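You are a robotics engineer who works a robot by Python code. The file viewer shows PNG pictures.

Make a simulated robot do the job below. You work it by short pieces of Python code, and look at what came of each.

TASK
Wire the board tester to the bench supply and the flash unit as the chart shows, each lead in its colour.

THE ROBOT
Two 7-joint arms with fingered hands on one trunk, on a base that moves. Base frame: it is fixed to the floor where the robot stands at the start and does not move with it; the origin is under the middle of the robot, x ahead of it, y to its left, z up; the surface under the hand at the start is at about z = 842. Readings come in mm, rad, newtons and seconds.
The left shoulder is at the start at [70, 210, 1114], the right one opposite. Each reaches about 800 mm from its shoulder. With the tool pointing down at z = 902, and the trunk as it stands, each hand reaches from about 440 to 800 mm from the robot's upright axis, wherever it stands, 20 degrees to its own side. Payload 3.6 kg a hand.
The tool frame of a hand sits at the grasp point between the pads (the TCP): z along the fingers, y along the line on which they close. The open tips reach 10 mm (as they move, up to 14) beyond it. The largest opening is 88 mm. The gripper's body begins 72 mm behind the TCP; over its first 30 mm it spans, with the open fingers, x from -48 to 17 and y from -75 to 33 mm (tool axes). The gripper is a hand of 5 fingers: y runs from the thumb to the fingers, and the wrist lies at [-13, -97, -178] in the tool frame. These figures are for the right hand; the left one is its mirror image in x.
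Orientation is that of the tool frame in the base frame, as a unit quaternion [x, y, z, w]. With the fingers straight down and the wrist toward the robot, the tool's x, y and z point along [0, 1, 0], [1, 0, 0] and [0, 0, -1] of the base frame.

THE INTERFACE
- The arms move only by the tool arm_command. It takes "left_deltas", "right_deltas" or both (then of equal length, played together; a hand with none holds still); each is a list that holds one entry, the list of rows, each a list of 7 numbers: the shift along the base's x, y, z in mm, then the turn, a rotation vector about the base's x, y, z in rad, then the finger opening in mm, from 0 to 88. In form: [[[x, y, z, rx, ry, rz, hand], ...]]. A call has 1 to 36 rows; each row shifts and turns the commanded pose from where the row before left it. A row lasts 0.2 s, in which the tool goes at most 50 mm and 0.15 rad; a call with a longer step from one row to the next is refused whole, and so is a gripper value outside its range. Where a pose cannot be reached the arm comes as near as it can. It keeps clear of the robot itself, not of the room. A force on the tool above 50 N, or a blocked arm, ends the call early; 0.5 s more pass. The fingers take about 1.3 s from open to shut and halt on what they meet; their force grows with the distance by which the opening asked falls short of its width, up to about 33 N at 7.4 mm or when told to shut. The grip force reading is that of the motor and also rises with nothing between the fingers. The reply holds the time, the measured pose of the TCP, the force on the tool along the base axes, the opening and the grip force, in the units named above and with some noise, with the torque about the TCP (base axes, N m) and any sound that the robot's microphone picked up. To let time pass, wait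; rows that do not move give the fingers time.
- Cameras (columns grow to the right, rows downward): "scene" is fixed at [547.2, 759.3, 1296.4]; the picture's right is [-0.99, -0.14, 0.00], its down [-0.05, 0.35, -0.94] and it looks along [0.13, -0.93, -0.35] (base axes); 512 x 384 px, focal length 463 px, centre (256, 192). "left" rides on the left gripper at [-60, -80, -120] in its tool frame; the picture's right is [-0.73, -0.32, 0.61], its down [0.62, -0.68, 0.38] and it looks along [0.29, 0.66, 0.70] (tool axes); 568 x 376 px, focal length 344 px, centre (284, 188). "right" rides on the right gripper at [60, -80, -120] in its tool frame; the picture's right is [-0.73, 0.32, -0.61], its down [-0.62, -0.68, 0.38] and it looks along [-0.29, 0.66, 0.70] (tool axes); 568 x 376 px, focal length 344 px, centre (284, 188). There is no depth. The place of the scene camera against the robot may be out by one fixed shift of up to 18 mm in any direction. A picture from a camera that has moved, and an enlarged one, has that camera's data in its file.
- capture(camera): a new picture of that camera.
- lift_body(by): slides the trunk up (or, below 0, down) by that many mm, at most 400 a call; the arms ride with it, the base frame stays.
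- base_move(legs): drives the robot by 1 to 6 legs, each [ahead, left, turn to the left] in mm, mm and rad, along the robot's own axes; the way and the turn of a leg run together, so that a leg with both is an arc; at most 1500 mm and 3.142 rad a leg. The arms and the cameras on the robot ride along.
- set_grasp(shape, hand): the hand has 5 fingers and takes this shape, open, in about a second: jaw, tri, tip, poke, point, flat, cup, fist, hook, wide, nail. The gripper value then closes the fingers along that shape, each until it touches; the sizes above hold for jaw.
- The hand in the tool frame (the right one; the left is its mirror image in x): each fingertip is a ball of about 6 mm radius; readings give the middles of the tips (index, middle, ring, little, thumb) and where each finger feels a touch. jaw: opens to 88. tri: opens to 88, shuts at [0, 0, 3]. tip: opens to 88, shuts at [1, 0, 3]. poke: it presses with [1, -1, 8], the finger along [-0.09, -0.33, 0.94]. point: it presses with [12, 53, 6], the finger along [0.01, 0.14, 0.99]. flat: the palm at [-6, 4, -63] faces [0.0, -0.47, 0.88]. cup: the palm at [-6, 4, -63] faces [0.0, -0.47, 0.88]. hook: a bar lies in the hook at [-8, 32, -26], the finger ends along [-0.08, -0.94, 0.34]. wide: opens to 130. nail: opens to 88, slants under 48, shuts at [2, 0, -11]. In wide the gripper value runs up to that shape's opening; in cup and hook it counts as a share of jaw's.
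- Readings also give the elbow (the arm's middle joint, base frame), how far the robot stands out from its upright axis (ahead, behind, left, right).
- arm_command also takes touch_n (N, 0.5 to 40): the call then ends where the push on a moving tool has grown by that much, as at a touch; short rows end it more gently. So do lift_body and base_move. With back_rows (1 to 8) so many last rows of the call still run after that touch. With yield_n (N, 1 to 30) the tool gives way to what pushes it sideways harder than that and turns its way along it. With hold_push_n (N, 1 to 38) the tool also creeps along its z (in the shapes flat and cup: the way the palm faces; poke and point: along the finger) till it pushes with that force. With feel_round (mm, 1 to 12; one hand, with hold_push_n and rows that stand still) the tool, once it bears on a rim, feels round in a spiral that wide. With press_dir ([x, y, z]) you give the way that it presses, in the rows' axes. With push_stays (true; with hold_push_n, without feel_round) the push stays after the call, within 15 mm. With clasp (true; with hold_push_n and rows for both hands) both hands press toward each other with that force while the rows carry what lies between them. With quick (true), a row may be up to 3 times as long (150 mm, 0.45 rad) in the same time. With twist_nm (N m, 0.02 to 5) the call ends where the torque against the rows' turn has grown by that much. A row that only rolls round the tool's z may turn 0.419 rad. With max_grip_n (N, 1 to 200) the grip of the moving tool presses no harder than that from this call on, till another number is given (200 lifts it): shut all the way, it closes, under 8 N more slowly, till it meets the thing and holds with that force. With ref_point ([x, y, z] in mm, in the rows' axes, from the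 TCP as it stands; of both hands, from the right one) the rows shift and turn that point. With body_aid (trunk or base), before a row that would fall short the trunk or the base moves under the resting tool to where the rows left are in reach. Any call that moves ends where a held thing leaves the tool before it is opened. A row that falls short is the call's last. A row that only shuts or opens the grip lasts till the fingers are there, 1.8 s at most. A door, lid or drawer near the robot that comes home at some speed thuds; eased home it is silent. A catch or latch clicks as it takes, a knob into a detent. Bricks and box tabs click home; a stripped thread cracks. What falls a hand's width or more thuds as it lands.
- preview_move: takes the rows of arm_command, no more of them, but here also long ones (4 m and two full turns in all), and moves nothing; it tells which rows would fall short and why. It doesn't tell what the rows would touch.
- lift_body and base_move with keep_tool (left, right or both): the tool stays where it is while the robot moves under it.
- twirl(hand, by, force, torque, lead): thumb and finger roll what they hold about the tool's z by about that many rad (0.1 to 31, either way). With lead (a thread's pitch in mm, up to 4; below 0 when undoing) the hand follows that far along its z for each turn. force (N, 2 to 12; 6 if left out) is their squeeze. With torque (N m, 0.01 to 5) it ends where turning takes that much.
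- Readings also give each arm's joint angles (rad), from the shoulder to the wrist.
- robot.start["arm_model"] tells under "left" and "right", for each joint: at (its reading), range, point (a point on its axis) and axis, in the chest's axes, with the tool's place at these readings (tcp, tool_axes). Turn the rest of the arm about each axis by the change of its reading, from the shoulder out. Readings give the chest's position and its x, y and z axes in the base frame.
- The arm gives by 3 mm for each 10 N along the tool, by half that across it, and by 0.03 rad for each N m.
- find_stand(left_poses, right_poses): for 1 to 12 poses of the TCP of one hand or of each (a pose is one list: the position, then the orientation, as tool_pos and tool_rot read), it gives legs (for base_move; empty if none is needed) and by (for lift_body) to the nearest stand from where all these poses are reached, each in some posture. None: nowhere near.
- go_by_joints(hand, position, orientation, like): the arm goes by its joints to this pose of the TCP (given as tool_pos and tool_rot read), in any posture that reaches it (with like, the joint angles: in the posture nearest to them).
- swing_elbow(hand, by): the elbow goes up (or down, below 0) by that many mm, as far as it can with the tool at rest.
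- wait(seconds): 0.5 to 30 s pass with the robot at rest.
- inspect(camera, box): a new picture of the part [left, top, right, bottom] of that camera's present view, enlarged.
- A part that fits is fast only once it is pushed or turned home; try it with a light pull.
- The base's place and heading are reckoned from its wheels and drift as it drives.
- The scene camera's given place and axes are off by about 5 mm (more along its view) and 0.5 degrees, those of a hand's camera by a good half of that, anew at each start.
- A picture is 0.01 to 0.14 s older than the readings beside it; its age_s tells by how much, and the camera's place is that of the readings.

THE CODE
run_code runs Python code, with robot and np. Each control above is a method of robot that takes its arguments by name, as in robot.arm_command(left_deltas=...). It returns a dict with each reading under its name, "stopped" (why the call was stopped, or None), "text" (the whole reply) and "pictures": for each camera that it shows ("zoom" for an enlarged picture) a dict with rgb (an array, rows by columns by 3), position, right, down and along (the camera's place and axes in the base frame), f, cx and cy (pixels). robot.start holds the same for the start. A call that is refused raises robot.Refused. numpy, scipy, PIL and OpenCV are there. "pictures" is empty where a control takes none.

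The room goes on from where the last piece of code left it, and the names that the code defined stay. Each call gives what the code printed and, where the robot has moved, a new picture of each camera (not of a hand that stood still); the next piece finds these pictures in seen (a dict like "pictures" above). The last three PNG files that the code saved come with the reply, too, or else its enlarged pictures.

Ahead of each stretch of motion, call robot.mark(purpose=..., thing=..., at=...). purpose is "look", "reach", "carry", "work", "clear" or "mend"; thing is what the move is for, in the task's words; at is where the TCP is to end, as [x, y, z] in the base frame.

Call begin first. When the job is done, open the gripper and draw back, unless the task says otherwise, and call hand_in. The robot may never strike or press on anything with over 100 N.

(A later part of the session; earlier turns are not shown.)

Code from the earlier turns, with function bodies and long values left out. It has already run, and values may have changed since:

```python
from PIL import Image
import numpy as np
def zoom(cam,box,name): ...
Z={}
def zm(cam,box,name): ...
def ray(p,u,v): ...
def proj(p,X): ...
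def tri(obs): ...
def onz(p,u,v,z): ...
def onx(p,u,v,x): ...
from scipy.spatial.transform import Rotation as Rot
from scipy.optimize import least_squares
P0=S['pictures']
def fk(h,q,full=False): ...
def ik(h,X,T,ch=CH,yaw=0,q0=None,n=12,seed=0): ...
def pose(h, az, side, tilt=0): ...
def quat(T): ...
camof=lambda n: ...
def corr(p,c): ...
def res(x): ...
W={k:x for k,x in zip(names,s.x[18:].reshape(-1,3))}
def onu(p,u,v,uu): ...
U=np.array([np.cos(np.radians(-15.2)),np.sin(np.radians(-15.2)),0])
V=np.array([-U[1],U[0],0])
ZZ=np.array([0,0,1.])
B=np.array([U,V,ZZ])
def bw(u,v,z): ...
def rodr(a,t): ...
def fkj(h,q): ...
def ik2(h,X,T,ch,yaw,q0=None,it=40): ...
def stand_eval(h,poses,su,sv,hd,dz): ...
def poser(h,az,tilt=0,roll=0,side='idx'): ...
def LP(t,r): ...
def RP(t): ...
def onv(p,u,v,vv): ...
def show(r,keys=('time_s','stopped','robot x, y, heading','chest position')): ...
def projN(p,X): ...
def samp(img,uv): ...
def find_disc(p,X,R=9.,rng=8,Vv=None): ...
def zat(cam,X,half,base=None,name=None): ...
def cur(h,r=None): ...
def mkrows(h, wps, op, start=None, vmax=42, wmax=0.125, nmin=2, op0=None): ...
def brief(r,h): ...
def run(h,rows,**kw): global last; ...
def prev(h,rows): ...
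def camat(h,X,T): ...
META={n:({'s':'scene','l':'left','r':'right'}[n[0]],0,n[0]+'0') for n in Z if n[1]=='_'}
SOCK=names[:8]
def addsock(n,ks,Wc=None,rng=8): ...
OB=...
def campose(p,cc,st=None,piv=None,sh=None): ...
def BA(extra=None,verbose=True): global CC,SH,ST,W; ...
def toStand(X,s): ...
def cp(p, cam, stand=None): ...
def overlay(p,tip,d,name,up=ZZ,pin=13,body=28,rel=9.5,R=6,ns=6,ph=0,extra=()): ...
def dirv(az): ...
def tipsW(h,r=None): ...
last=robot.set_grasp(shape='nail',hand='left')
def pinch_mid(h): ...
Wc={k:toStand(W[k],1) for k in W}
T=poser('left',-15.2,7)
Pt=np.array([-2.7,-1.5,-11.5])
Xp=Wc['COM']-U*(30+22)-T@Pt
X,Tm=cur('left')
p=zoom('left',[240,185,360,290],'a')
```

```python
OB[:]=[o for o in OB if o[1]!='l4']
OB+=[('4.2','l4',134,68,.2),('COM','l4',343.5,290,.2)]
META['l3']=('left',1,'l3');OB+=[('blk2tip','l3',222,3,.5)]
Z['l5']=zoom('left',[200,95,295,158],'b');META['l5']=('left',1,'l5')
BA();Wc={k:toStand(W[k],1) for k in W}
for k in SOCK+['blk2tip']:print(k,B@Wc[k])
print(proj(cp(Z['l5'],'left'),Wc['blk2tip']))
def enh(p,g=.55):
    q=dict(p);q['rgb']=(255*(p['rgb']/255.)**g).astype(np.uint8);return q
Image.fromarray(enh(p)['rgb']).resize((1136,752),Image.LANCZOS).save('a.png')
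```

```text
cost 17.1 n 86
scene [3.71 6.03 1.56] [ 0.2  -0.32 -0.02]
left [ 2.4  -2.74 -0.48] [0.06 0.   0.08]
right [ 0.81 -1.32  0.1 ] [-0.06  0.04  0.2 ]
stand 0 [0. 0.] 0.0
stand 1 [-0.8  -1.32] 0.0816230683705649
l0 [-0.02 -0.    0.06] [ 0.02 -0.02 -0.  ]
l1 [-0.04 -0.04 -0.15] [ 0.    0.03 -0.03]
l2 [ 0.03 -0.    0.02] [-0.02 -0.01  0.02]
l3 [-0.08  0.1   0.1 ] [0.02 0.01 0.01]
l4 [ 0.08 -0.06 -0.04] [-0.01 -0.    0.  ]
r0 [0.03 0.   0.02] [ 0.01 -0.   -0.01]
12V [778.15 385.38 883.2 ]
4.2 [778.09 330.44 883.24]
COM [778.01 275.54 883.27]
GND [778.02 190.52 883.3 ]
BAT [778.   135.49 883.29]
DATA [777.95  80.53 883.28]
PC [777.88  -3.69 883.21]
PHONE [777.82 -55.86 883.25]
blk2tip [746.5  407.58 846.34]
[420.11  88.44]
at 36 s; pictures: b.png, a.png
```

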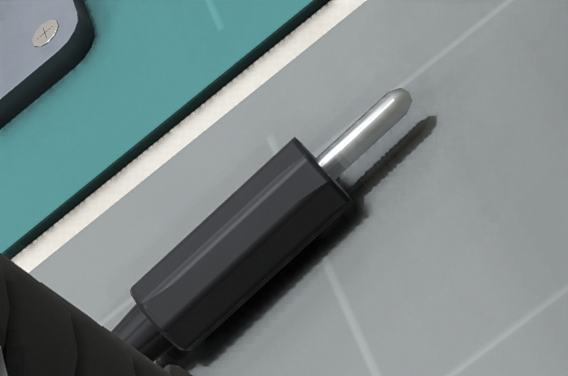

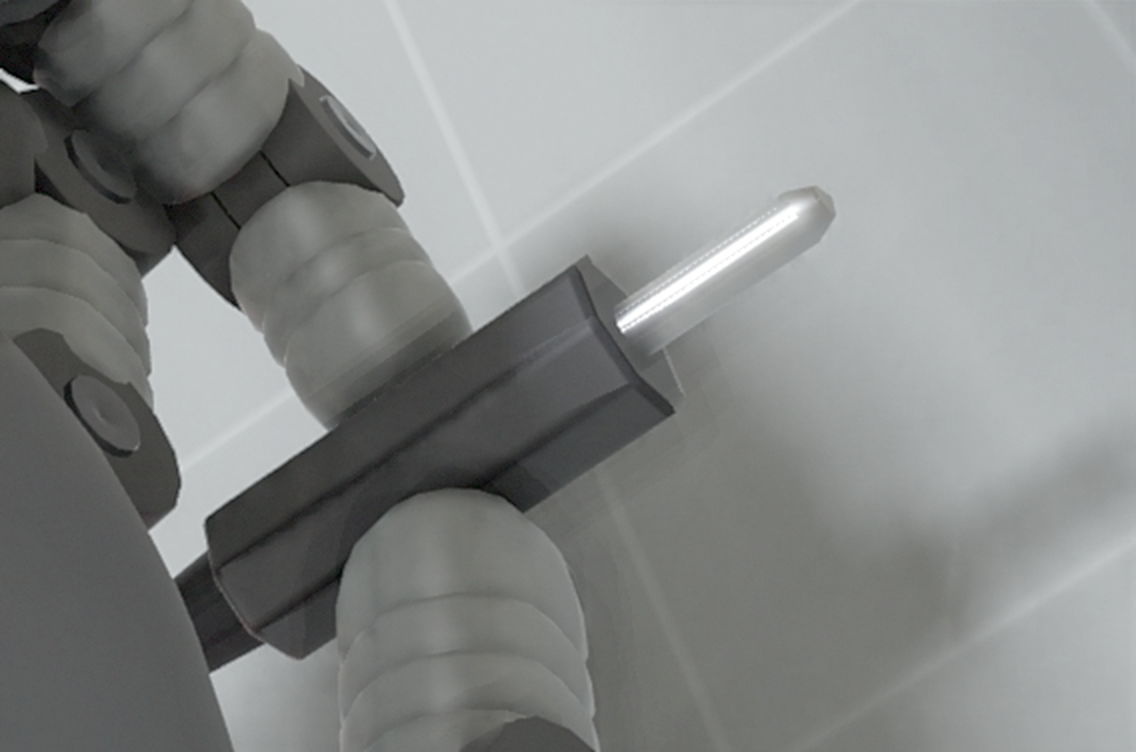

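```python
def toolcam(p,h,r):
    q=cp(p,h);X,T=cur(h,r)
    # camera in the tool frame: the nominal mount from the same reading, then the correction
    o=dict(q);o['position']=T.T@(q['position']-X)
    for k in('right','down','along'):o[k]=T.T@q[k]
    return o
def plug_frame(x,h):
    # x: pinch point(3), s, pitch (nose up, against tool), yaw(left), roll
    f=np.array([-1.,0,0]) if h=='left' else np.array([1.,0,0]);up=np.array([0,0,-1.]);lf=np.cross(up,f)
    d=np.cos(x[4])*(np.cos(x[5])*f+np.sin(x[5])*lf)+np.sin(x[4])*up
    a=np.cross(up,d);a/=np.linalg.norm(a);b=np.cross(d,a)
    return x[:3]+d*x[3],d,a,b
def fit_banana(p,h,r,tipuv,baseuv,front,rear,P0=None,sc=2.,pitch0=-7,ns=8):
    c=toolcam(p,h,r)
    if P0 is None:
        t=r[h+'_touch'];P0=(np.array(t[0])+np.array(t[4]))/2
    best=None
    def res(x):
        tip,d,a,b=plug_frame(x,h);R=x[7];o=[(proj(c,tip)-np.array(tipuv)/sc)/1.5,(proj(c,tip-d*13.3)-np.array(baseuv)/sc)/2]
        for pts,s in((front,13.9),(rear,41.0)):
            for i,uv in enumerate(pts):
                if uv is None:continue
                t=x[6]+i*2*np.pi/ns
                o.append((proj(c,tip-d*s+R*(np.cos(t)*a+np.sin(t)*b))-np.array(uv)/sc)/2.)
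        o+=[(x[:3]-P0)/[.3,.7,.8],[(x[4]-np.radians(pitch0))/.1,x[5]/.1,(R-5.3)/.3]]
        return np.concatenate(o)
    for ro in(.5,1.2,1.9):
        s=least_squares(res,np.r_[P0,30,np.radians(pitch0),0,ro,5.3])
        if best is None or s.cost<best.cost:best=s
    x=best.x;tip,d,a,b=plug_frame(x,h);cov=np.linalg.inv(best.jac.T@best.jac)
    print('cost',round(best.cost,1),'P',x[:3],'s',round(x[3],1),'pitch,yaw,roll',np.degrees(x[4:7]),'R',round(x[7],2),'sd deg',np.degrees(np.sqrt(np.diag(cov))[4:6]),'tip',tip)
    return tip,d,c
print(last['left_touch'])
for ns in(6,8):
    tipT,dT,c=fit_banana(p,'left',last,(826,196),(630,332),[(575,266),(589,318),(634,386),(673,413)],[(207,520),(222,566),(262,634),(301,658)],P0=np.array([-2.5,-1.4,-11.2]),ns=ns)
X,Tm=cur('left');print('tip',B@(X+Tm@tipT),'dir',B@(Tm@dT))
```

```text
[[-2.8, 3.8, -9.6], None, None, None, [-1.6, -6.8, -12.0]]
cost 12.3 P [ -2.5   -1.95 -11.31] s 28.0 pitch,yaw,roll [-7.72  0.46 36.72] R 4.93 sd deg [1.04 0.73] tip [-30.25  -1.72  -7.55]
cost 6.3 P [ -2.5   -1.69 -11.11] s 28.3 pitch,yaw,roll [-5.72 -1.04 59.88] R 5.42 sd deg [1.01 0.7 ] tip [-30.68  -2.2   -8.29]
tip [755.7  277.37 881.21] dir [ 1.   -0.01  0.02]
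at 36 s; pictures: none, as the robot has not moved
```

```python
def tipW(h,r=None):
    X,Tm=cur(h,r);return X+Tm@tipT
def align_T(h,dT,frac=1.,Ud=None):
    X,Tm=cur(h);d=Tm@dT;ax=np.cross(d,U if Ud is None else Ud);return Rot.from_rotvec(ax*frac).as_matrix()@Tm
def report(h,k):
    X,Tm=cur(h);print('tip-socket uvz',B@(tipW(h)-Wc[k]),'dir',B@(Tm@dT))
robot.mark(purpose='work',thing='black lead plug into COM',at=(Wc['COM']+U*13-cur('left')[1]@tipT).tolist())
T=align_T('left',dT,.7);Xp=Wc['COM']-U*4-T@tipT
run('left',mkrows('left',[(Xp,T)],0,vmax=7,nmin=3));report('left','COM')
p=zoom('left',[240,185,360,290],'a');ps=zoom('scene',[135,235,220,299],'c')
```

```text
t 37.7 stopped None uvz [744.69 276.   872.6 ] F [-1.19  0.19 -0.4 ] open 5.7 grip 6.9 q [1.077, 0.613, -1.929, 0.979, 0.874, -1.15, 2.464]
left_fingertips: [[-2.5, 7.7, -10.4], [6.8, -2.6, -48.7], [21.0, -3.2, -54.3], [31.0, -5.3, -59.5], [-2.3, -11.5, -12.3]]
left_touch: [[-3.5, 3.4, -10.0], -, -, -, [-2.3, -6.9, -12.2]]
left joints allow a turn about the tool's z of: [1.745, -0.524]
tip-socket uvz [-3.75 -1.38  1.02] dir [ 1.   -0.01  0.01]
at 38 s; pictures: scene, left, a.png, c.png
```

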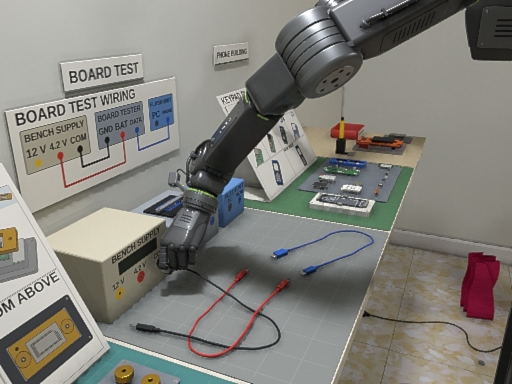

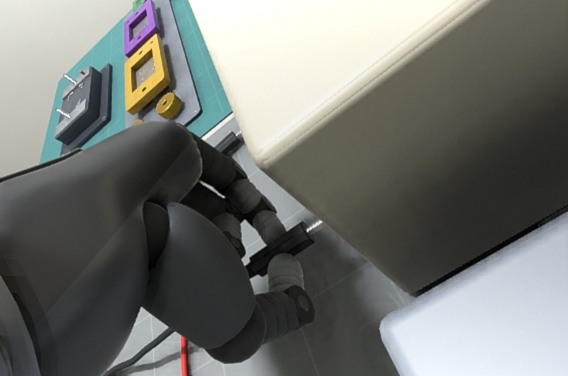

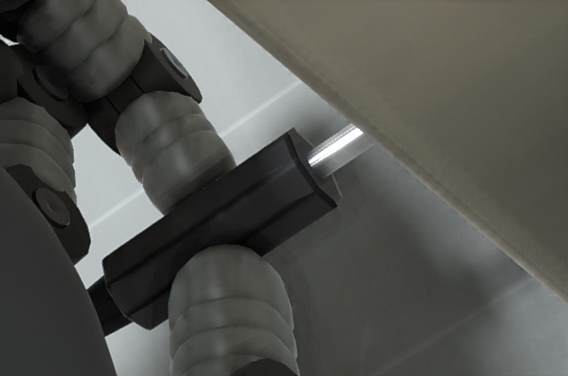

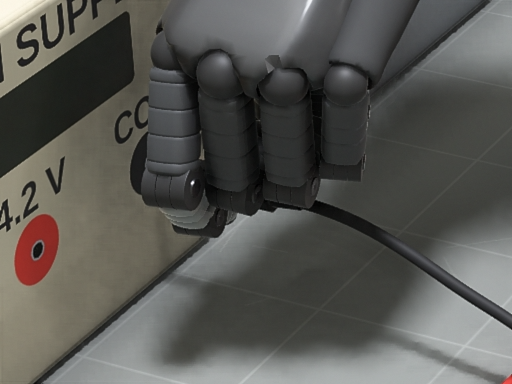

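```python
e=tipW('left')-Wc['COM'];c_=-(e-U*(e@U))*.8
run('left',[[*(c_+U*1.),0,0,0,0],[*(U*1.),0,0,0,0]]);report('left','COM')
e=tipW('left')-Wc['COM'];c_=-(e-U*(e@U))*.6
run('left',[[*(c_+U*1.),0,0,0,0]]+[[*(U*1.5),0,0,0,0]]*9,touch_n=3);report('left','COM')
p=zoom('left',[240,185,360,290],'a')
```

```text
t 38.5 stopped None uvz [747.15 277.61 870.8 ] F [-0.96  0.88 -0.2 ] open 5.7 grip 6.9 q [1.073, 0.606, -1.925, 0.958, 0.878, -1.143, 2.454]
left_fingertips: [[-2.5, 7.7, -10.4], [6.8, -2.6, -48.7], [21.0, -3.2, -54.3], [31.0, -5.3, -59.5], [-2.3, -11.5, -12.3]]
left_touch: [[-3.0, 4.3, -9.9], -, -, -, [-2.1, -7.2, -11.7]]
left joints allow a turn about the tool's z of: [1.745, -0.524]
tip-socket uvz [-1.28  0.22 -0.78] dir [ 1.   -0.01  0.01]
t 40.4 stopped stopped in row 7 (left hand): the force on the tool changed by as much as was asked; the commanded pose now lies on the row's line, as far along as the tool got uvz [752.83 276.56 872.5 ] F [-1.59  1.64 -0.9 ] open 5.6 grip 11.2 q [1.072, 0.588, -1.916, 0.923, 0.885, -1.14, 2.433]
left_fingertips: [[-5.8, 6.4, -10.3], [7.0, -1.5, -50.1], [20.6, -4.2, -55.4], [31.0, -5.3, -59.5], [-2.1, -9.8, -12.3]]
left_touch: [[-4.4, 4.4, -9.8], -, -, -, [-2.1, -5.8, -12.5]]
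left joints allow a turn about the tool's z of: [2.443, -0.349]
stopped in row 7 (left hand): the force on the tool changed by as much as was asked; the commanded pose now lies on the row's line, as far along as the tool got
tip-socket uvz [ 4.39 -0.77  0.92] dir [ 1.   -0.    0.01]
at 40 s; pictures: scene, left, a.png
```

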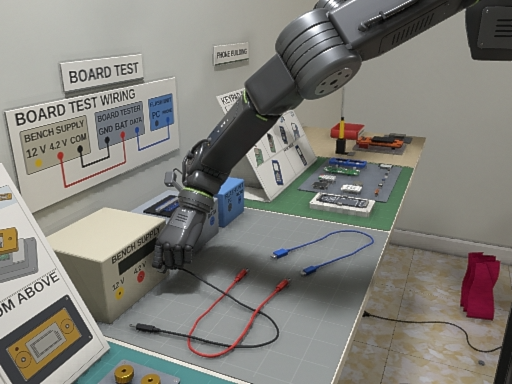

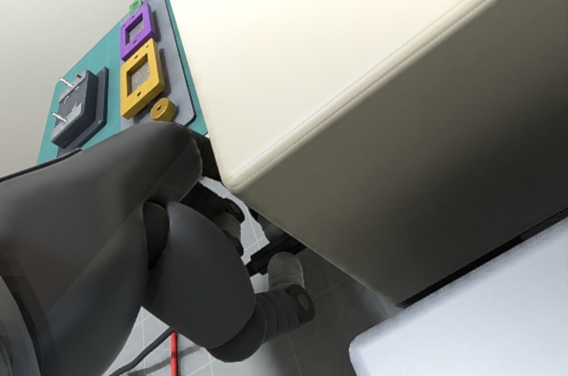

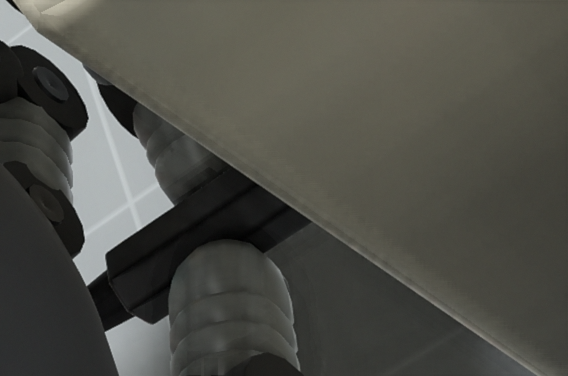

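```python
run('left',[[*(U*1.2+V*.7-ZZ*.5),0,0,0,0]]+[[*(U*1.5),0,0,0,0]]*7,touch_n=9);report('left','COM')
p=zoom('left',[240,185,360,290],'a');ps=zoom('scene',[135,235,220,299],'c')
```

```text
t 42.5 stopped stopped in row 8 (left hand): the force on the tool changed by as much as was asked; the commanded pose now lies on the row's line, as far along as the tool got uvz [755.44 277.99 871.9 ] F [-6.  -0.8  1. ] open 5.5 grip 14.7 q [1.065, 0.571, -1.906, 0.887, 0.888, -1.131, 2.412]
left_fingertips: [[-3.7, 7.7, -10.0], [7.0, -1.5, -50.1], [20.6, -4.2, -55.4], [31.0, -5.3, -59.5], [-1.3, -9.6, -11.3]]
left_touch: [[-3.3, 3.5, -11.4], -, -, -, [-1.0, -6.9, -12.4]]
left joints allow a turn about the tool's z of: [2.443, -0.349]
stopped in row 8 (left hand): the force on the tool changed by as much as was asked; the commanded pose now lies on the row's line, as far along as the tool got
tip-socket uvz [7.01 0.61 0.32] dir [ 1.   -0.01  0.01]
at 43 s; pictures: scene, a.png, c.png
```

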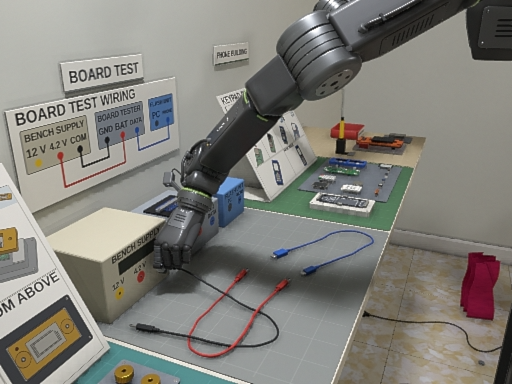

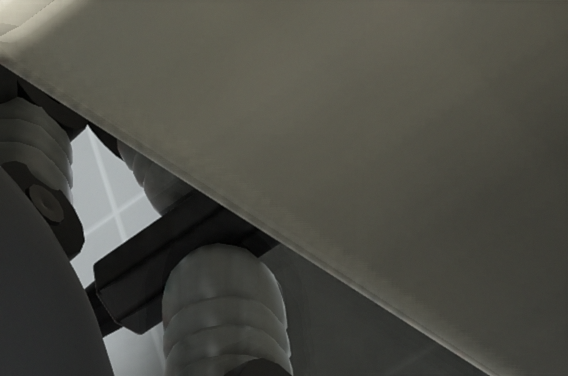

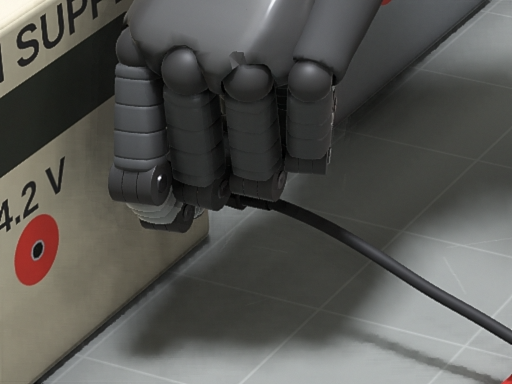

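```python
sc_=cp(ps,'scene',1);print('tail',B@onv(sc_,272,206,275.5))
X,Tm=cur('left')
overlay(enh(cp(p,'left')),Wc['COM']+U*5.3,U,'a',R=5.4,ns=8,ph=np.pi/8,pin=13.3)
overlay(enh(sc_),Wc['COM']+U*5.3,U,'b',R=5.4,ns=8,ph=np.pi/8,pin=13.3,extra=tipsW('left'))
print(last['left_wrist_torque'],last['left_ft_force'],np.degrees(B@Rot.from_matrix(Tm@T.T).as_rotvec()))
```

```text
tail [736.04 275.5  877.77]
[0.02, -0.08, -0.01] [-6.0, 0.8, 1.0] [-0.2 -0.4 -0.1]
at 43 s; pictures: a.png, b.png
```

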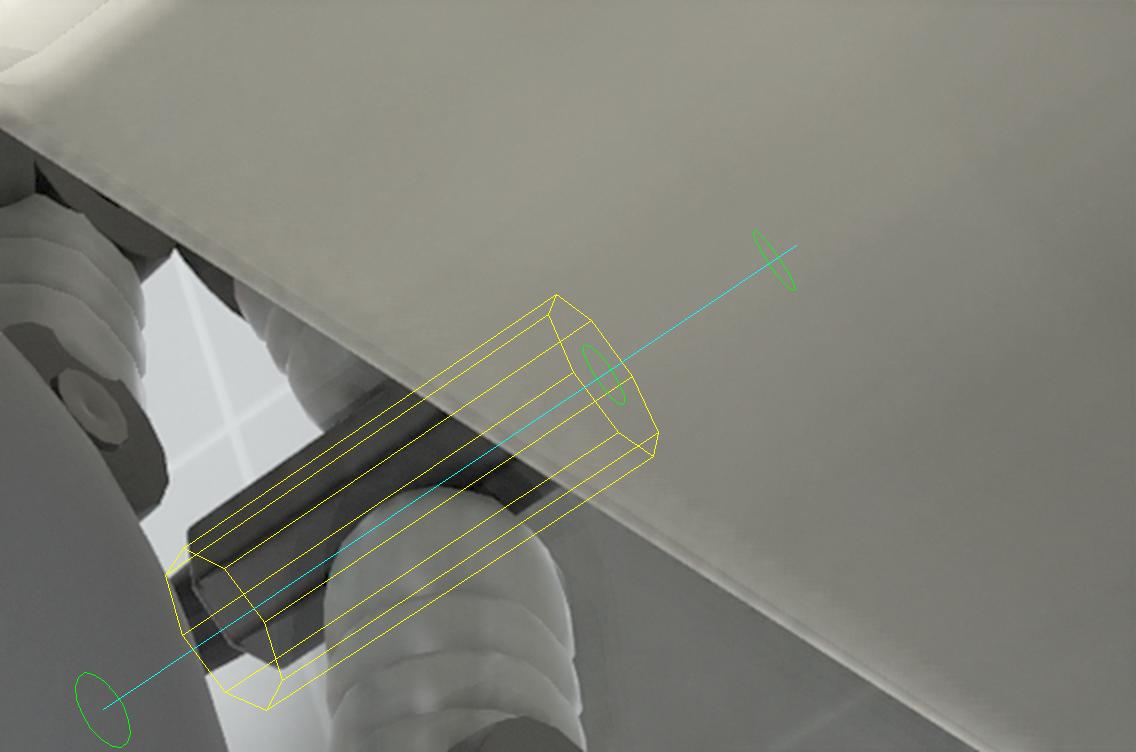

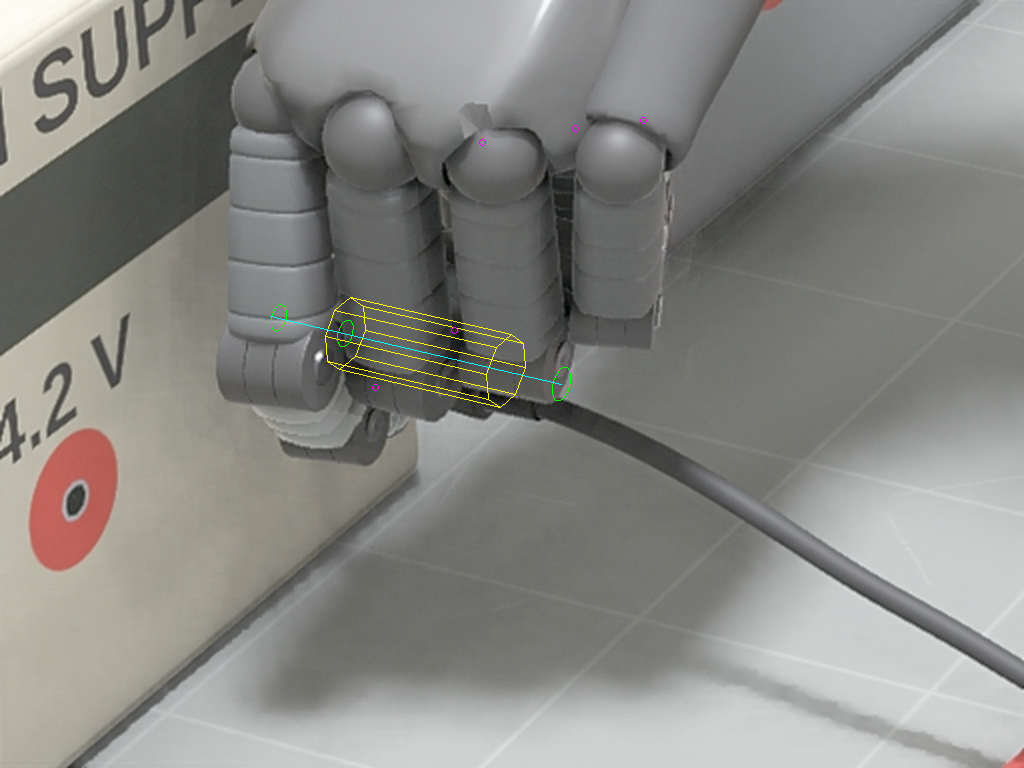

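```python
run('left',[[0,0,0,0,0,0,0]]*7,max_grip_n=25,hold_push_n=14,press_dir=U.tolist());report('left','COM')
p=zoom('left',[240,185,360,290],'a');ps=zoom('scene',[135,235,220,299],'c')
```

```text
t 44.1 stopped None uvz [756.69 277.19 872.2 ] F [-12.47  -1.01   1.9 ] open 4.8 grip 24.9 q [1.061, 0.557, -1.901, 0.857, 0.895, -1.126, 2.398]
left_mean force: [-9.75, 2.01, 0.87]
left_fingertips: [[-2.9, 7.2, -11.6], [7.0, -1.5, -50.1], [20.6, -4.2, -55.4], [31.0, -5.3, -59.5], [-2.0, -10.1, -12.9]]
left_touch: [[-2.9, 4.2, -10.7], -, -, -, [-1.0, -5.9, -11.8]]
left joints allow a turn about the tool's z of: [2.443, -0.349]
tip-socket uvz [ 8.26 -0.13  0.62] dir [ 1.   -0.    0.01]
at 44 s; pictures: scene, a.png, c.png
```

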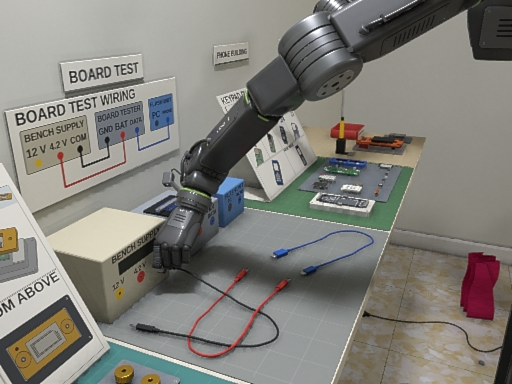

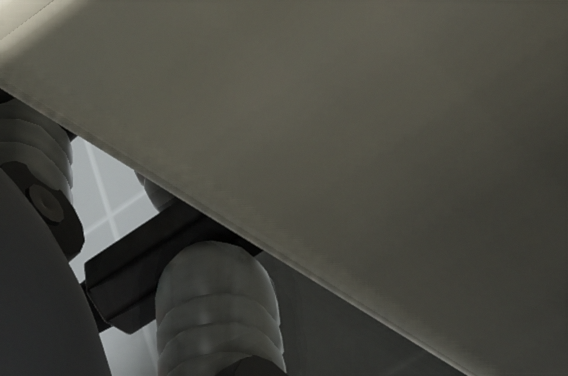

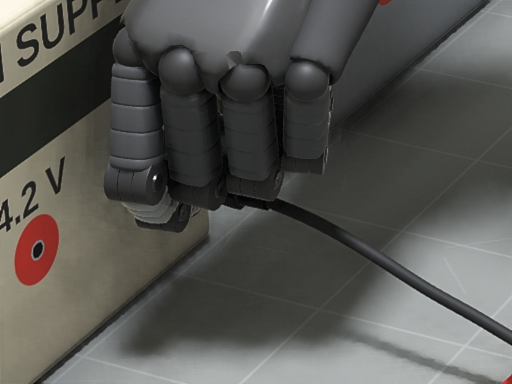

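```python
p=zoom('left',[235,220,330,283],'a');ps=zoom('scene',[140,240,225,304],'c')
overlay(enh(cp(p,'left'),.45),Wc['COM']+U*6,U,'a',R=5.4,ns=8,ph=np.pi/8,pin=13.3,extra=[bw(778,247,z) for z in range(850,955,3)])
q=cp(ps,'scene',1);q2=dict(q);x0,y0=150,120;q2['rgb']=np.array(Image.fromarray(q['rgb'][y0:y0+120,x0:x0+160]).resize((480,360),Image.LANCZOS));q2['f']=q['f']*3;q2['cx']=(q['cx']-x0)*3;q2['cy']=(q['cy']-y0)*3
Image.fromarray(enh(q2,.5)['rgb']).resize((960,720),Image.LANCZOS).save('c.png')
overlay(enh(q2,.5),Wc['COM']+U*6,U,'b',R=5.4,ns=8,ph=np.pi/8,pin=13.3)
print(proj(q,Wc['4.2']),find_disc(q,Wc['4.2'],10,2))
```

```text
[  6.89 219.76] (array([  6.6 , 219.99]), array([ 0.14,  0.  , 10.13]), np.float64(4.816065481751003))
at 44 s; pictures: a.png, c.png, b.png
```

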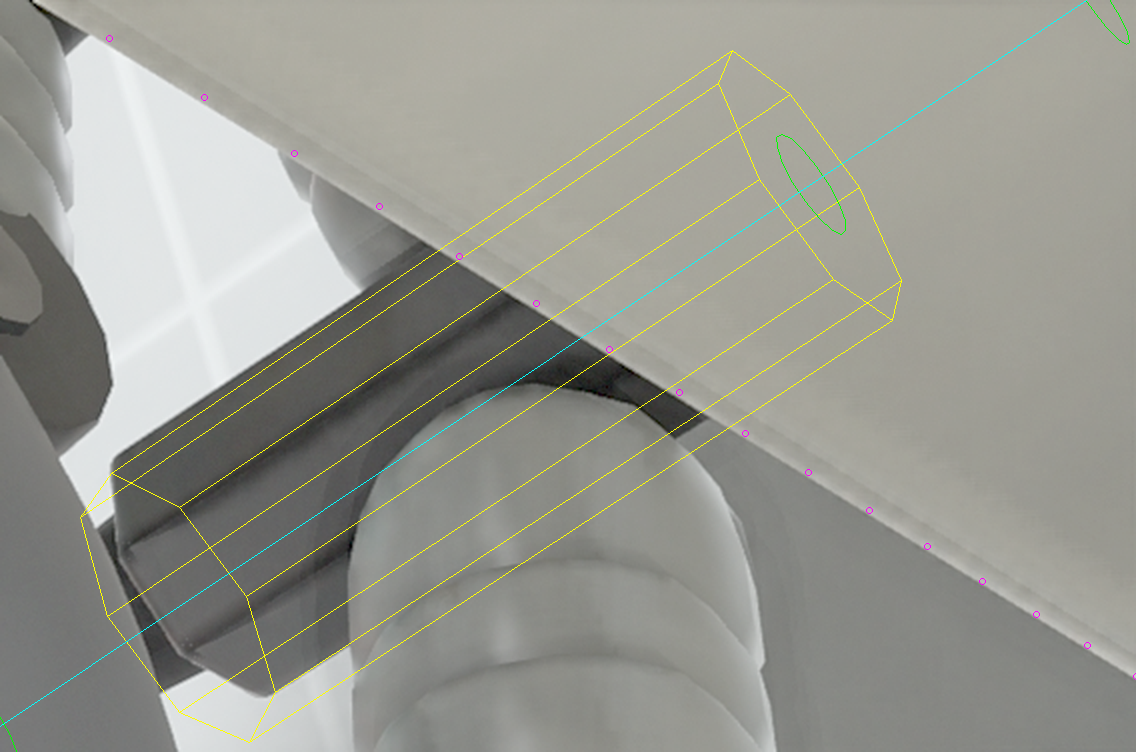

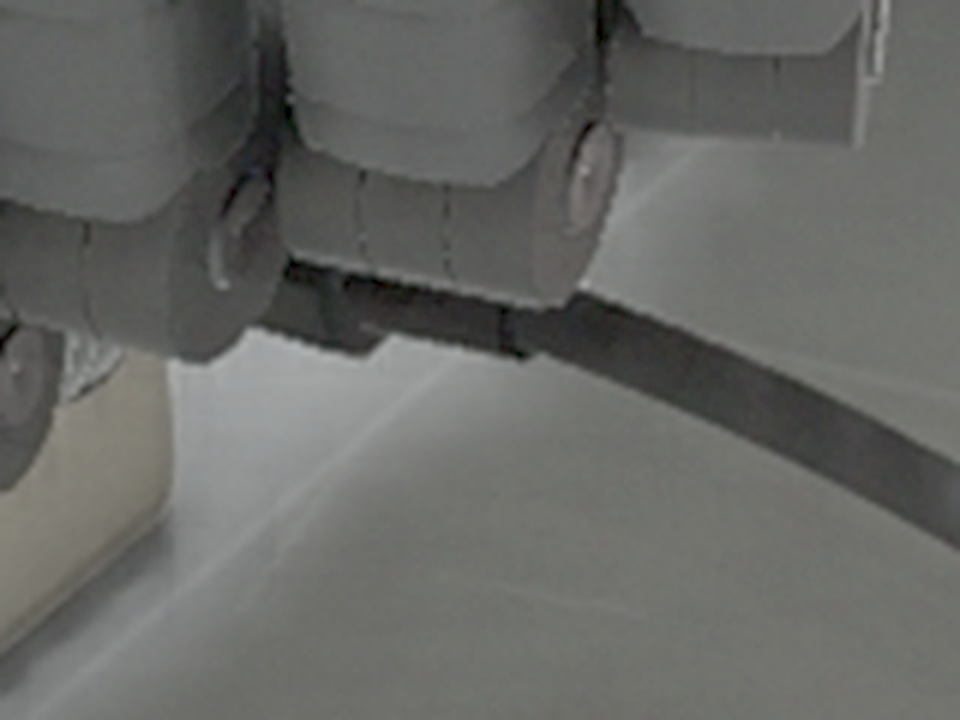

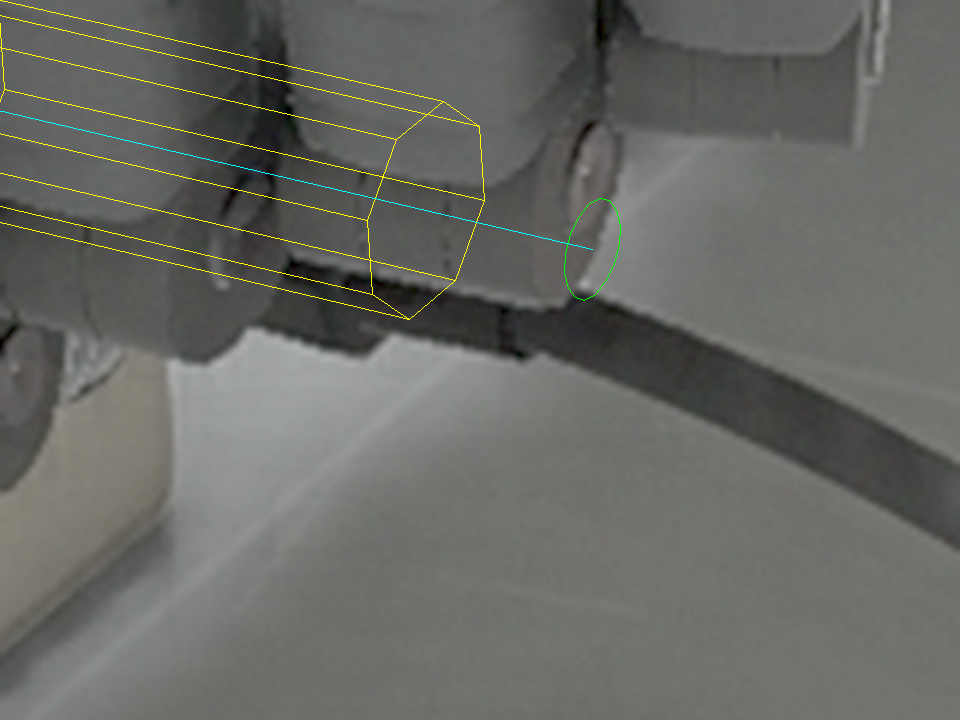

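```python
st=-V*1.1+ZZ*.8
run('left',[[*st,0,0,0,0]]*2+[[0,0,0,0,0,0,0]]*5,hold_push_n=10,press_dir=U.tolist());report('left','COM')
def scene_close(X,name,depth=None,k=None,w=160,g=.5):
    q=cp(zat('scene',X,42,base=P0['scene']),'scene',STAND);u,v=proj(q,X);x0=int(np.clip(u-w/2,0,512-w));h=w*3//4;y0=int(np.clip(v-h/2,0,384-h));s=480/w
    q2=dict(q);q2['rgb']=np.array(Image.fromarray(q['rgb'][y0:y0+h,x0:x0+w]).resize((480,360),Image.LANCZOS));q2['f']=q['f']*s;q2['cx']=(q['cx']-x0)*s;q2['cy']=(q['cy']-y0)*s
    if depth is None: Image.fromarray(enh(q2,g)['rgb']).resize((960,720),Image.LANCZOS).save(name+'.png')
    else: overlay(enh(q2,g),Wc[k]+U*depth,U,name,R=5.4,ns=8,ph=np.pi/8,pin=13.3)
    return q2
STAND=1
p=zoom('left',[235,220,330,283],'a');overlay(enh(cp(p,'left'),.45),Wc['COM']+U*7,U,'a',R=5.4,ns=8,ph=np.pi/8,pin=13.3)
q=scene_close(Wc['COM']-U*35,'b',7,'COM')
```

```text
t 45.9 stopped None uvz [757.4  276.14 872.5 ] F [-9.51  2.18 -1.1 ] open 4.4 grip 25.1 q [1.063, 0.559, -1.897, 0.862, 0.895, -1.133, 2.398]
left_mean force: [-7.97, 3.72, -0.25]
left_fingertips: [[-2.9, 7.2, -11.6], [7.0, -1.5, -50.1], [20.6, -4.2, -55.4], [31.0, -5.3, -59.5], [-2.4, -9.9, -12.1]]
left_touch: [[-3.3, 3.6, -10.7], -, -, -, [-2.3, -7.3, -12.0]]
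left joints allow a turn about the tool's z of: [2.443, -0.349]
tip-socket uvz [ 8.97 -1.12  0.92] dir [ 1.   -0.    0.01]
at 46 s; pictures: scene, a.png, b.png
```

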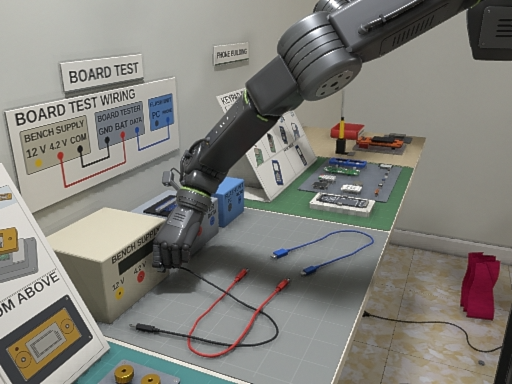

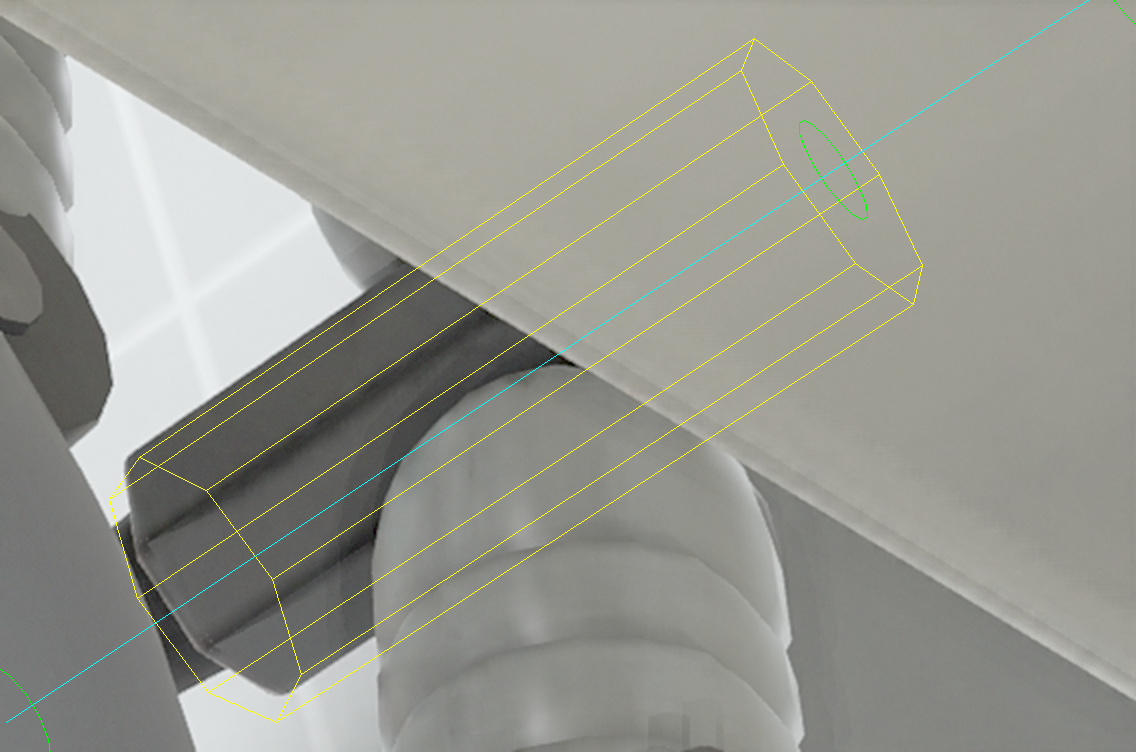

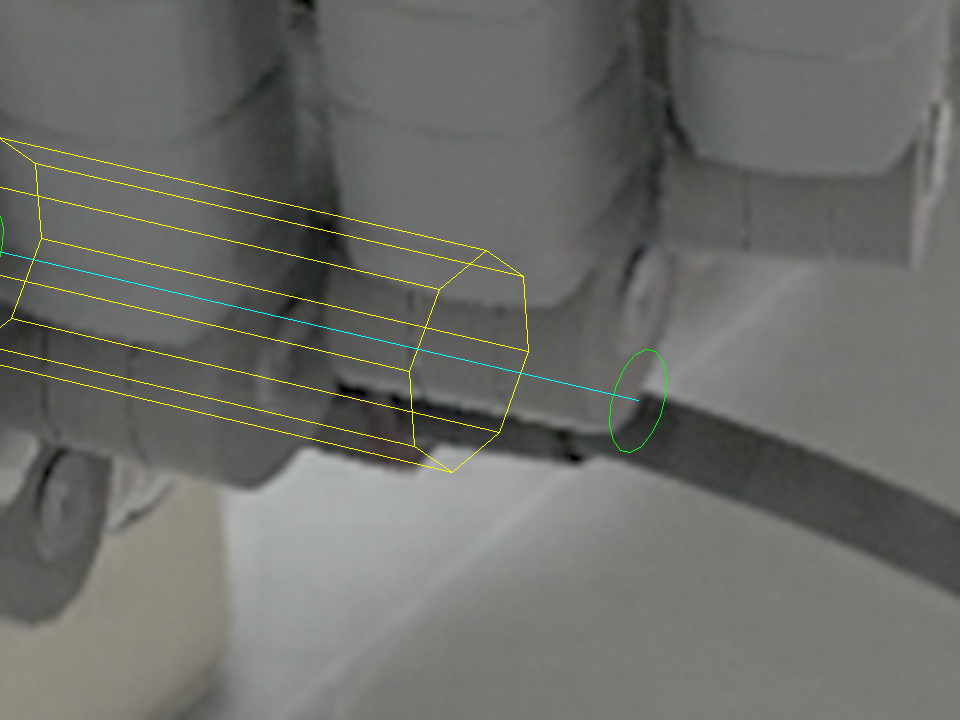

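```python
run('left',[[*(V*.4),0,0,0,0]]+[[0,0,0,0,0,0,0]]*7,hold_push_n=19,press_dir=U.tolist());report('left','COM')
p=zoom('left',[235,220,330,283],'a');overlay(enh(cp(p,'left'),.45),Wc['COM']+U*13.3,U,'a',R=5.4,ns=8,ph=np.pi/8,pin=13.3)
q=scene_close(Wc['COM']-U*35,'b',13.3,'COM')
```

```text
t 47.8 stopped None uvz [764.09 277.44 872.2 ] F [-15.8    0.58  -0.8 ] open 4.8 grip 24.7 q [1.058, 0.532, -1.888, 0.812, 0.906, -1.122, 2.368]
left_mean force: [-10.74, 3.04, -0.12]
left_fingertips: [[-2.9, 7.2, -11.6], [7.0, -1.5, -50.1], [20.6, -4.2, -55.4], [31.0, -5.3, -59.5], [-2.3, -10.0, -12.8]]
left_touch: [[-3.2, 5.2, -11.1], -, -, -, [-2.9, -6.4, -11.9]]
left joints allow a turn about the tool's z of: [2.443, -0.175]
heard: snap
tip-socket uvz [15.66  0.18  0.62] dir [ 1.   -0.    0.01]
at 48 s; pictures: scene, left, a.png, b.png
```

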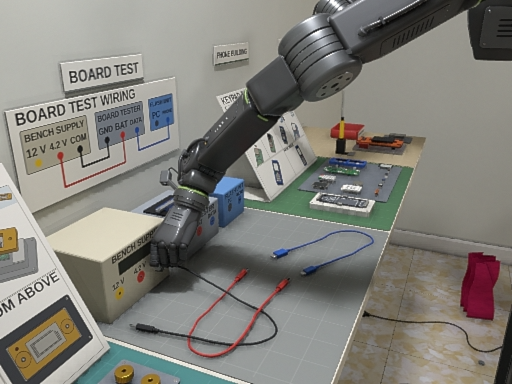

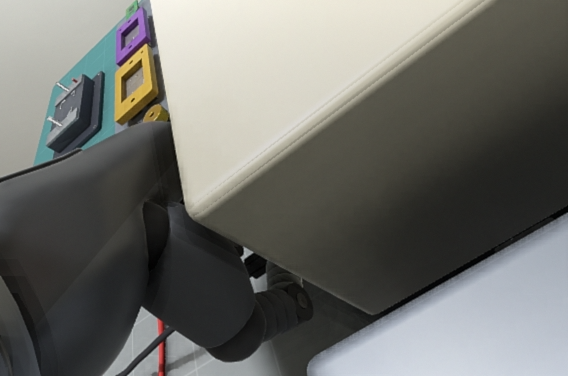

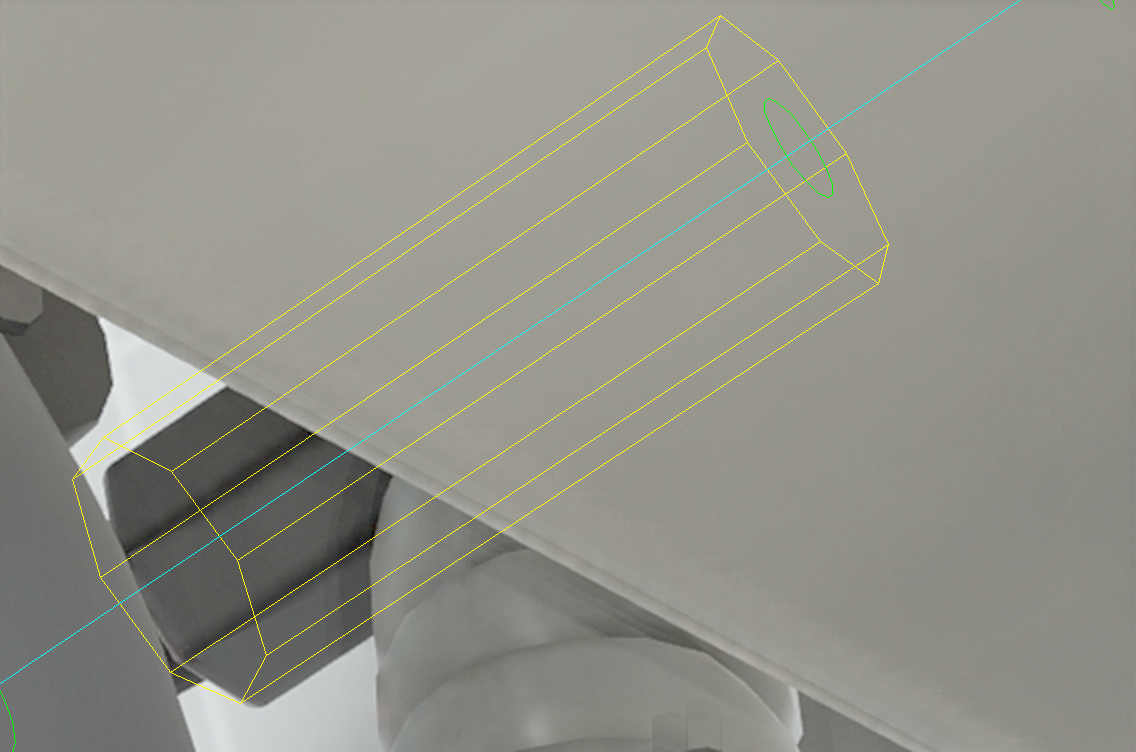

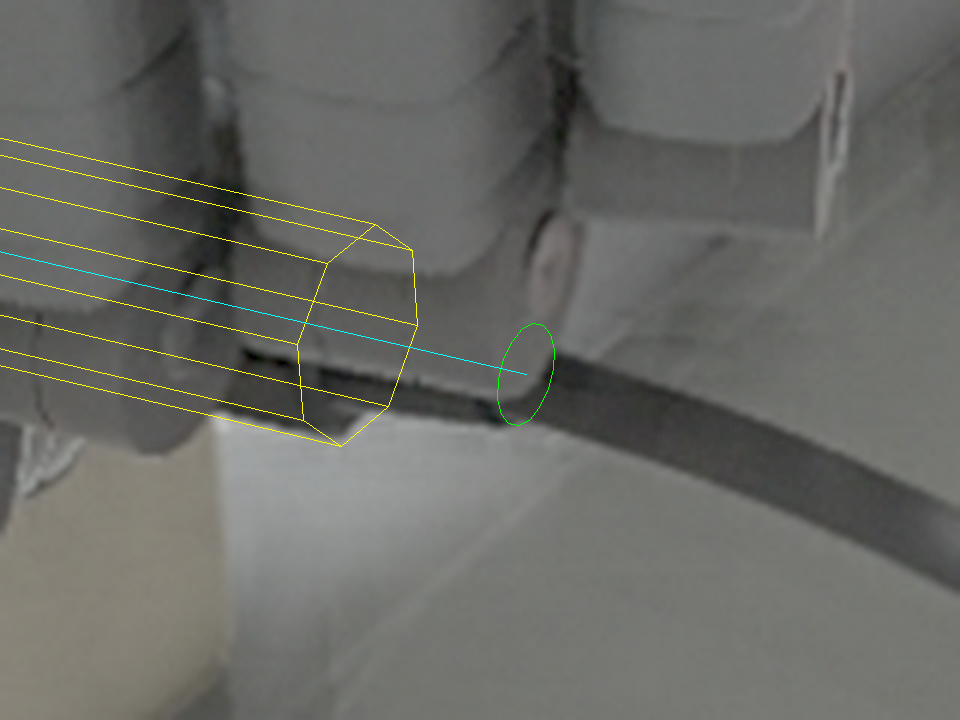

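```python
robot.mark(purpose='work',thing='black lead plug in COM, light pull',at=cur('left')[0].tolist())
run('left',[[0,0,0,0,0,0,0]]*7,hold_push_n=2.5,press_dir=(-U).tolist());report('left','COM')
rs=[robot.capture(camera='left') for i in range(6)]
print(rs[0].keys());print(np.array([B@r['pictures']['left']['position'] for r in rs]))
ps=zoom('scene',[220,245,305,305],'c')
overlay(cp(ps,'scene',1),Wc['red1tip'],Wc['red1tip']-Wc['red1tail'],'c',R=5.4,ns=8,ph=np.pi/8,pin=13.3,extra=[Wc['red2tip'],Wc['red2tail'],Wc['Atip'],Wc['Atail']])
```

```text
t 49.8 stopped None uvz [758.1  274.68 872.6 ] F [5.22 1.   0.2 ] open 4.7 grip 24.8 q [1.065, 0.578, -1.89, 0.901, 0.878, -1.141, 2.409]
left_mean force: [-1.04, 1.59, 0.04]
left_fingertips: [[-2.9, 7.2, -11.6], [7.0, -1.5, -50.1], [21.2, -2.3, -55.4], [30.3, -4.0, -58.9], [-4.8, -9.5, -11.8]]
left_touch: [[-3.2, 4.0, -11.0], -, -, -, [-5.6, -6.6, -10.7]]
left joints allow a turn about the tool's z of: [2.443, -0.349]
tip-socket uvz [ 9.7  -2.8   0.92] dir [ 1.   -0.01  0.01]
dict_keys(['stopped', 'text', 'taken', 'pictures'])
[[805.06 197.59 999.7 ]
 [805.06 197.59 999.7 ]
 [805.06 197.59 999.7 ]
 [805.06 197.59 999.7 ]
 [805.06 197.59 999.7 ]
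 [805.06 197.59 999.7 ]]
at 50 s; pictures: scene, left, c.png
```

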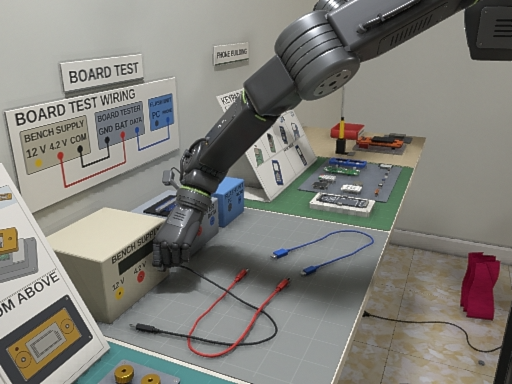

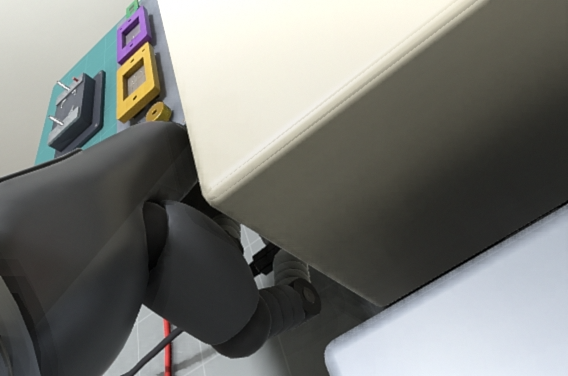

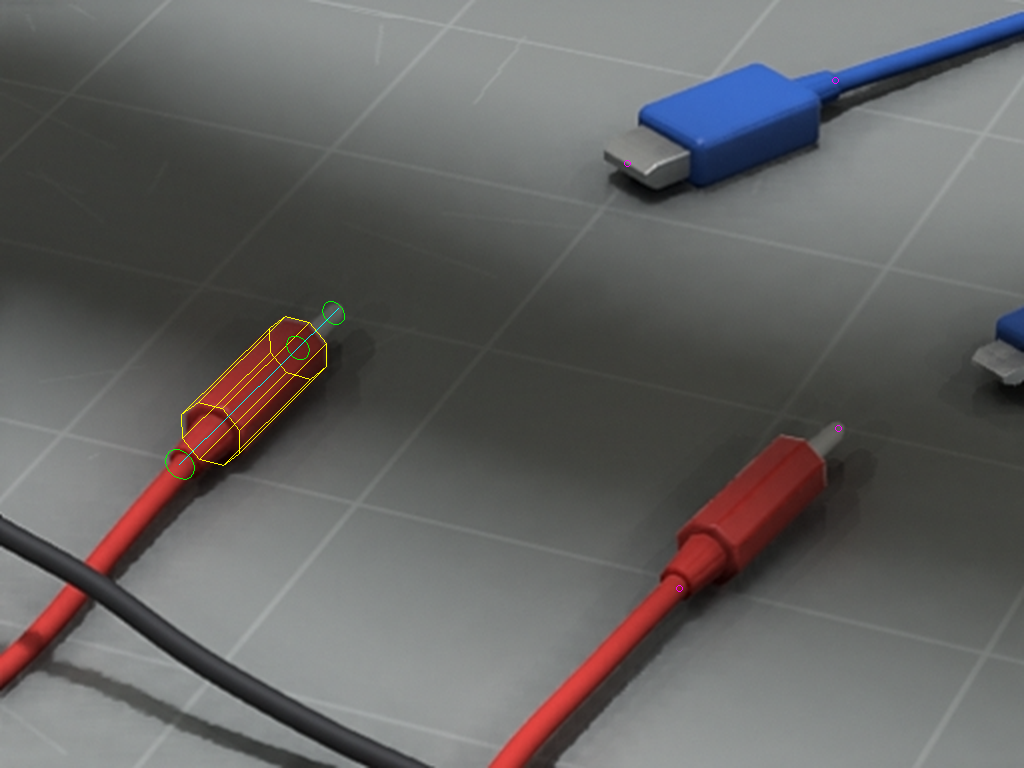

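```python
Pt=np.array([-2.2,-.3,-11.3])
def tcp_for(P,T):return P-T@Pt
X,Tm=cur('left')
robot.mark(purpose='clear',thing='black lead plug in COM',at=(X-U*15+ZZ*35).tolist())
run('left',[[*(U*1.+V*1.),0,0,0,24]]*2+[[*(-U*2+ZZ*8),0,0,0,24],[*(-U*10+ZZ*20),0,0,0,24]],max_grip_n=5)
d=Wc['red1tip']-Wc['red1tail'];az=np.degrees(np.arctan2(d[1],d[0]));G=Wc['red1tip']-dirv(az)*30.5;G[2]=848;T=poser('left',az,7);print(az,B@G)
robot.mark(purpose='reach',thing='red lead, plug for BAT',at=tcp_for(G,T).tolist())
rows=mkrows('left',[(bw(690,240,912),poser('left',-60,7)),(tcp_for(G+ZZ*45,T),poser('left',az+6,7)),(tcp_for(G+ZZ*20,T),T)],21,vmax=30)
run('left',rows);print(B@(pinch_mid('left')-G),np.degrees(B@Rot.from_matrix(cur('left')[1]@T.T).as_rotvec()))
p=zoom('left',[215,165,375,305],'a');q=scene_close(Wc['COM']-U*20,'b',13.3,'COM',w=240,g=.8)
```

```text
t 51.3 stopped None uvz [746.24 277.15 900.3 ] F [0.38 0.52 0.5 ] open 24.8 grip 0.1 q [1.121, 0.682, -1.885, 1.101, 0.848, -1.229, 2.457]
left_fingertips: [[-1.6, 17.5, -10.8], [7.4, -3.2, -40.7], [21.8, -5.9, -48.9], [31.2, -6.8, -53.5], [-2.0, -18.9, -11.7]]
left joints allow a turn about the tool's z of: [2.793, -0.698]
-108.44439983368956 [651.59 207.56 848.  ]
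t 54.9 stopped None uvz [651.19 210.5  858.1 ] F [0.97 0.26 0.5 ] open 20.3 grip 0.0 q [1.025, 1.035, -2.075, 1.52, -0.295, -0.335, 2.117]
left_fingertips: [[-2.3, 15.8, -10.0], [7.4, -3.2, -40.7], [21.2, -5.6, -46.1], [30.3, -7.0, -52.1], [-2.0, -16.8, -11.4]]
left joints allow a turn about the tool's z of: [1.745, -2.967]
[-0.95  2.11 20.98] [ 0.19 -0.05  0.03]
at 55 s; pictures: scene, left, a.png, b.png
```

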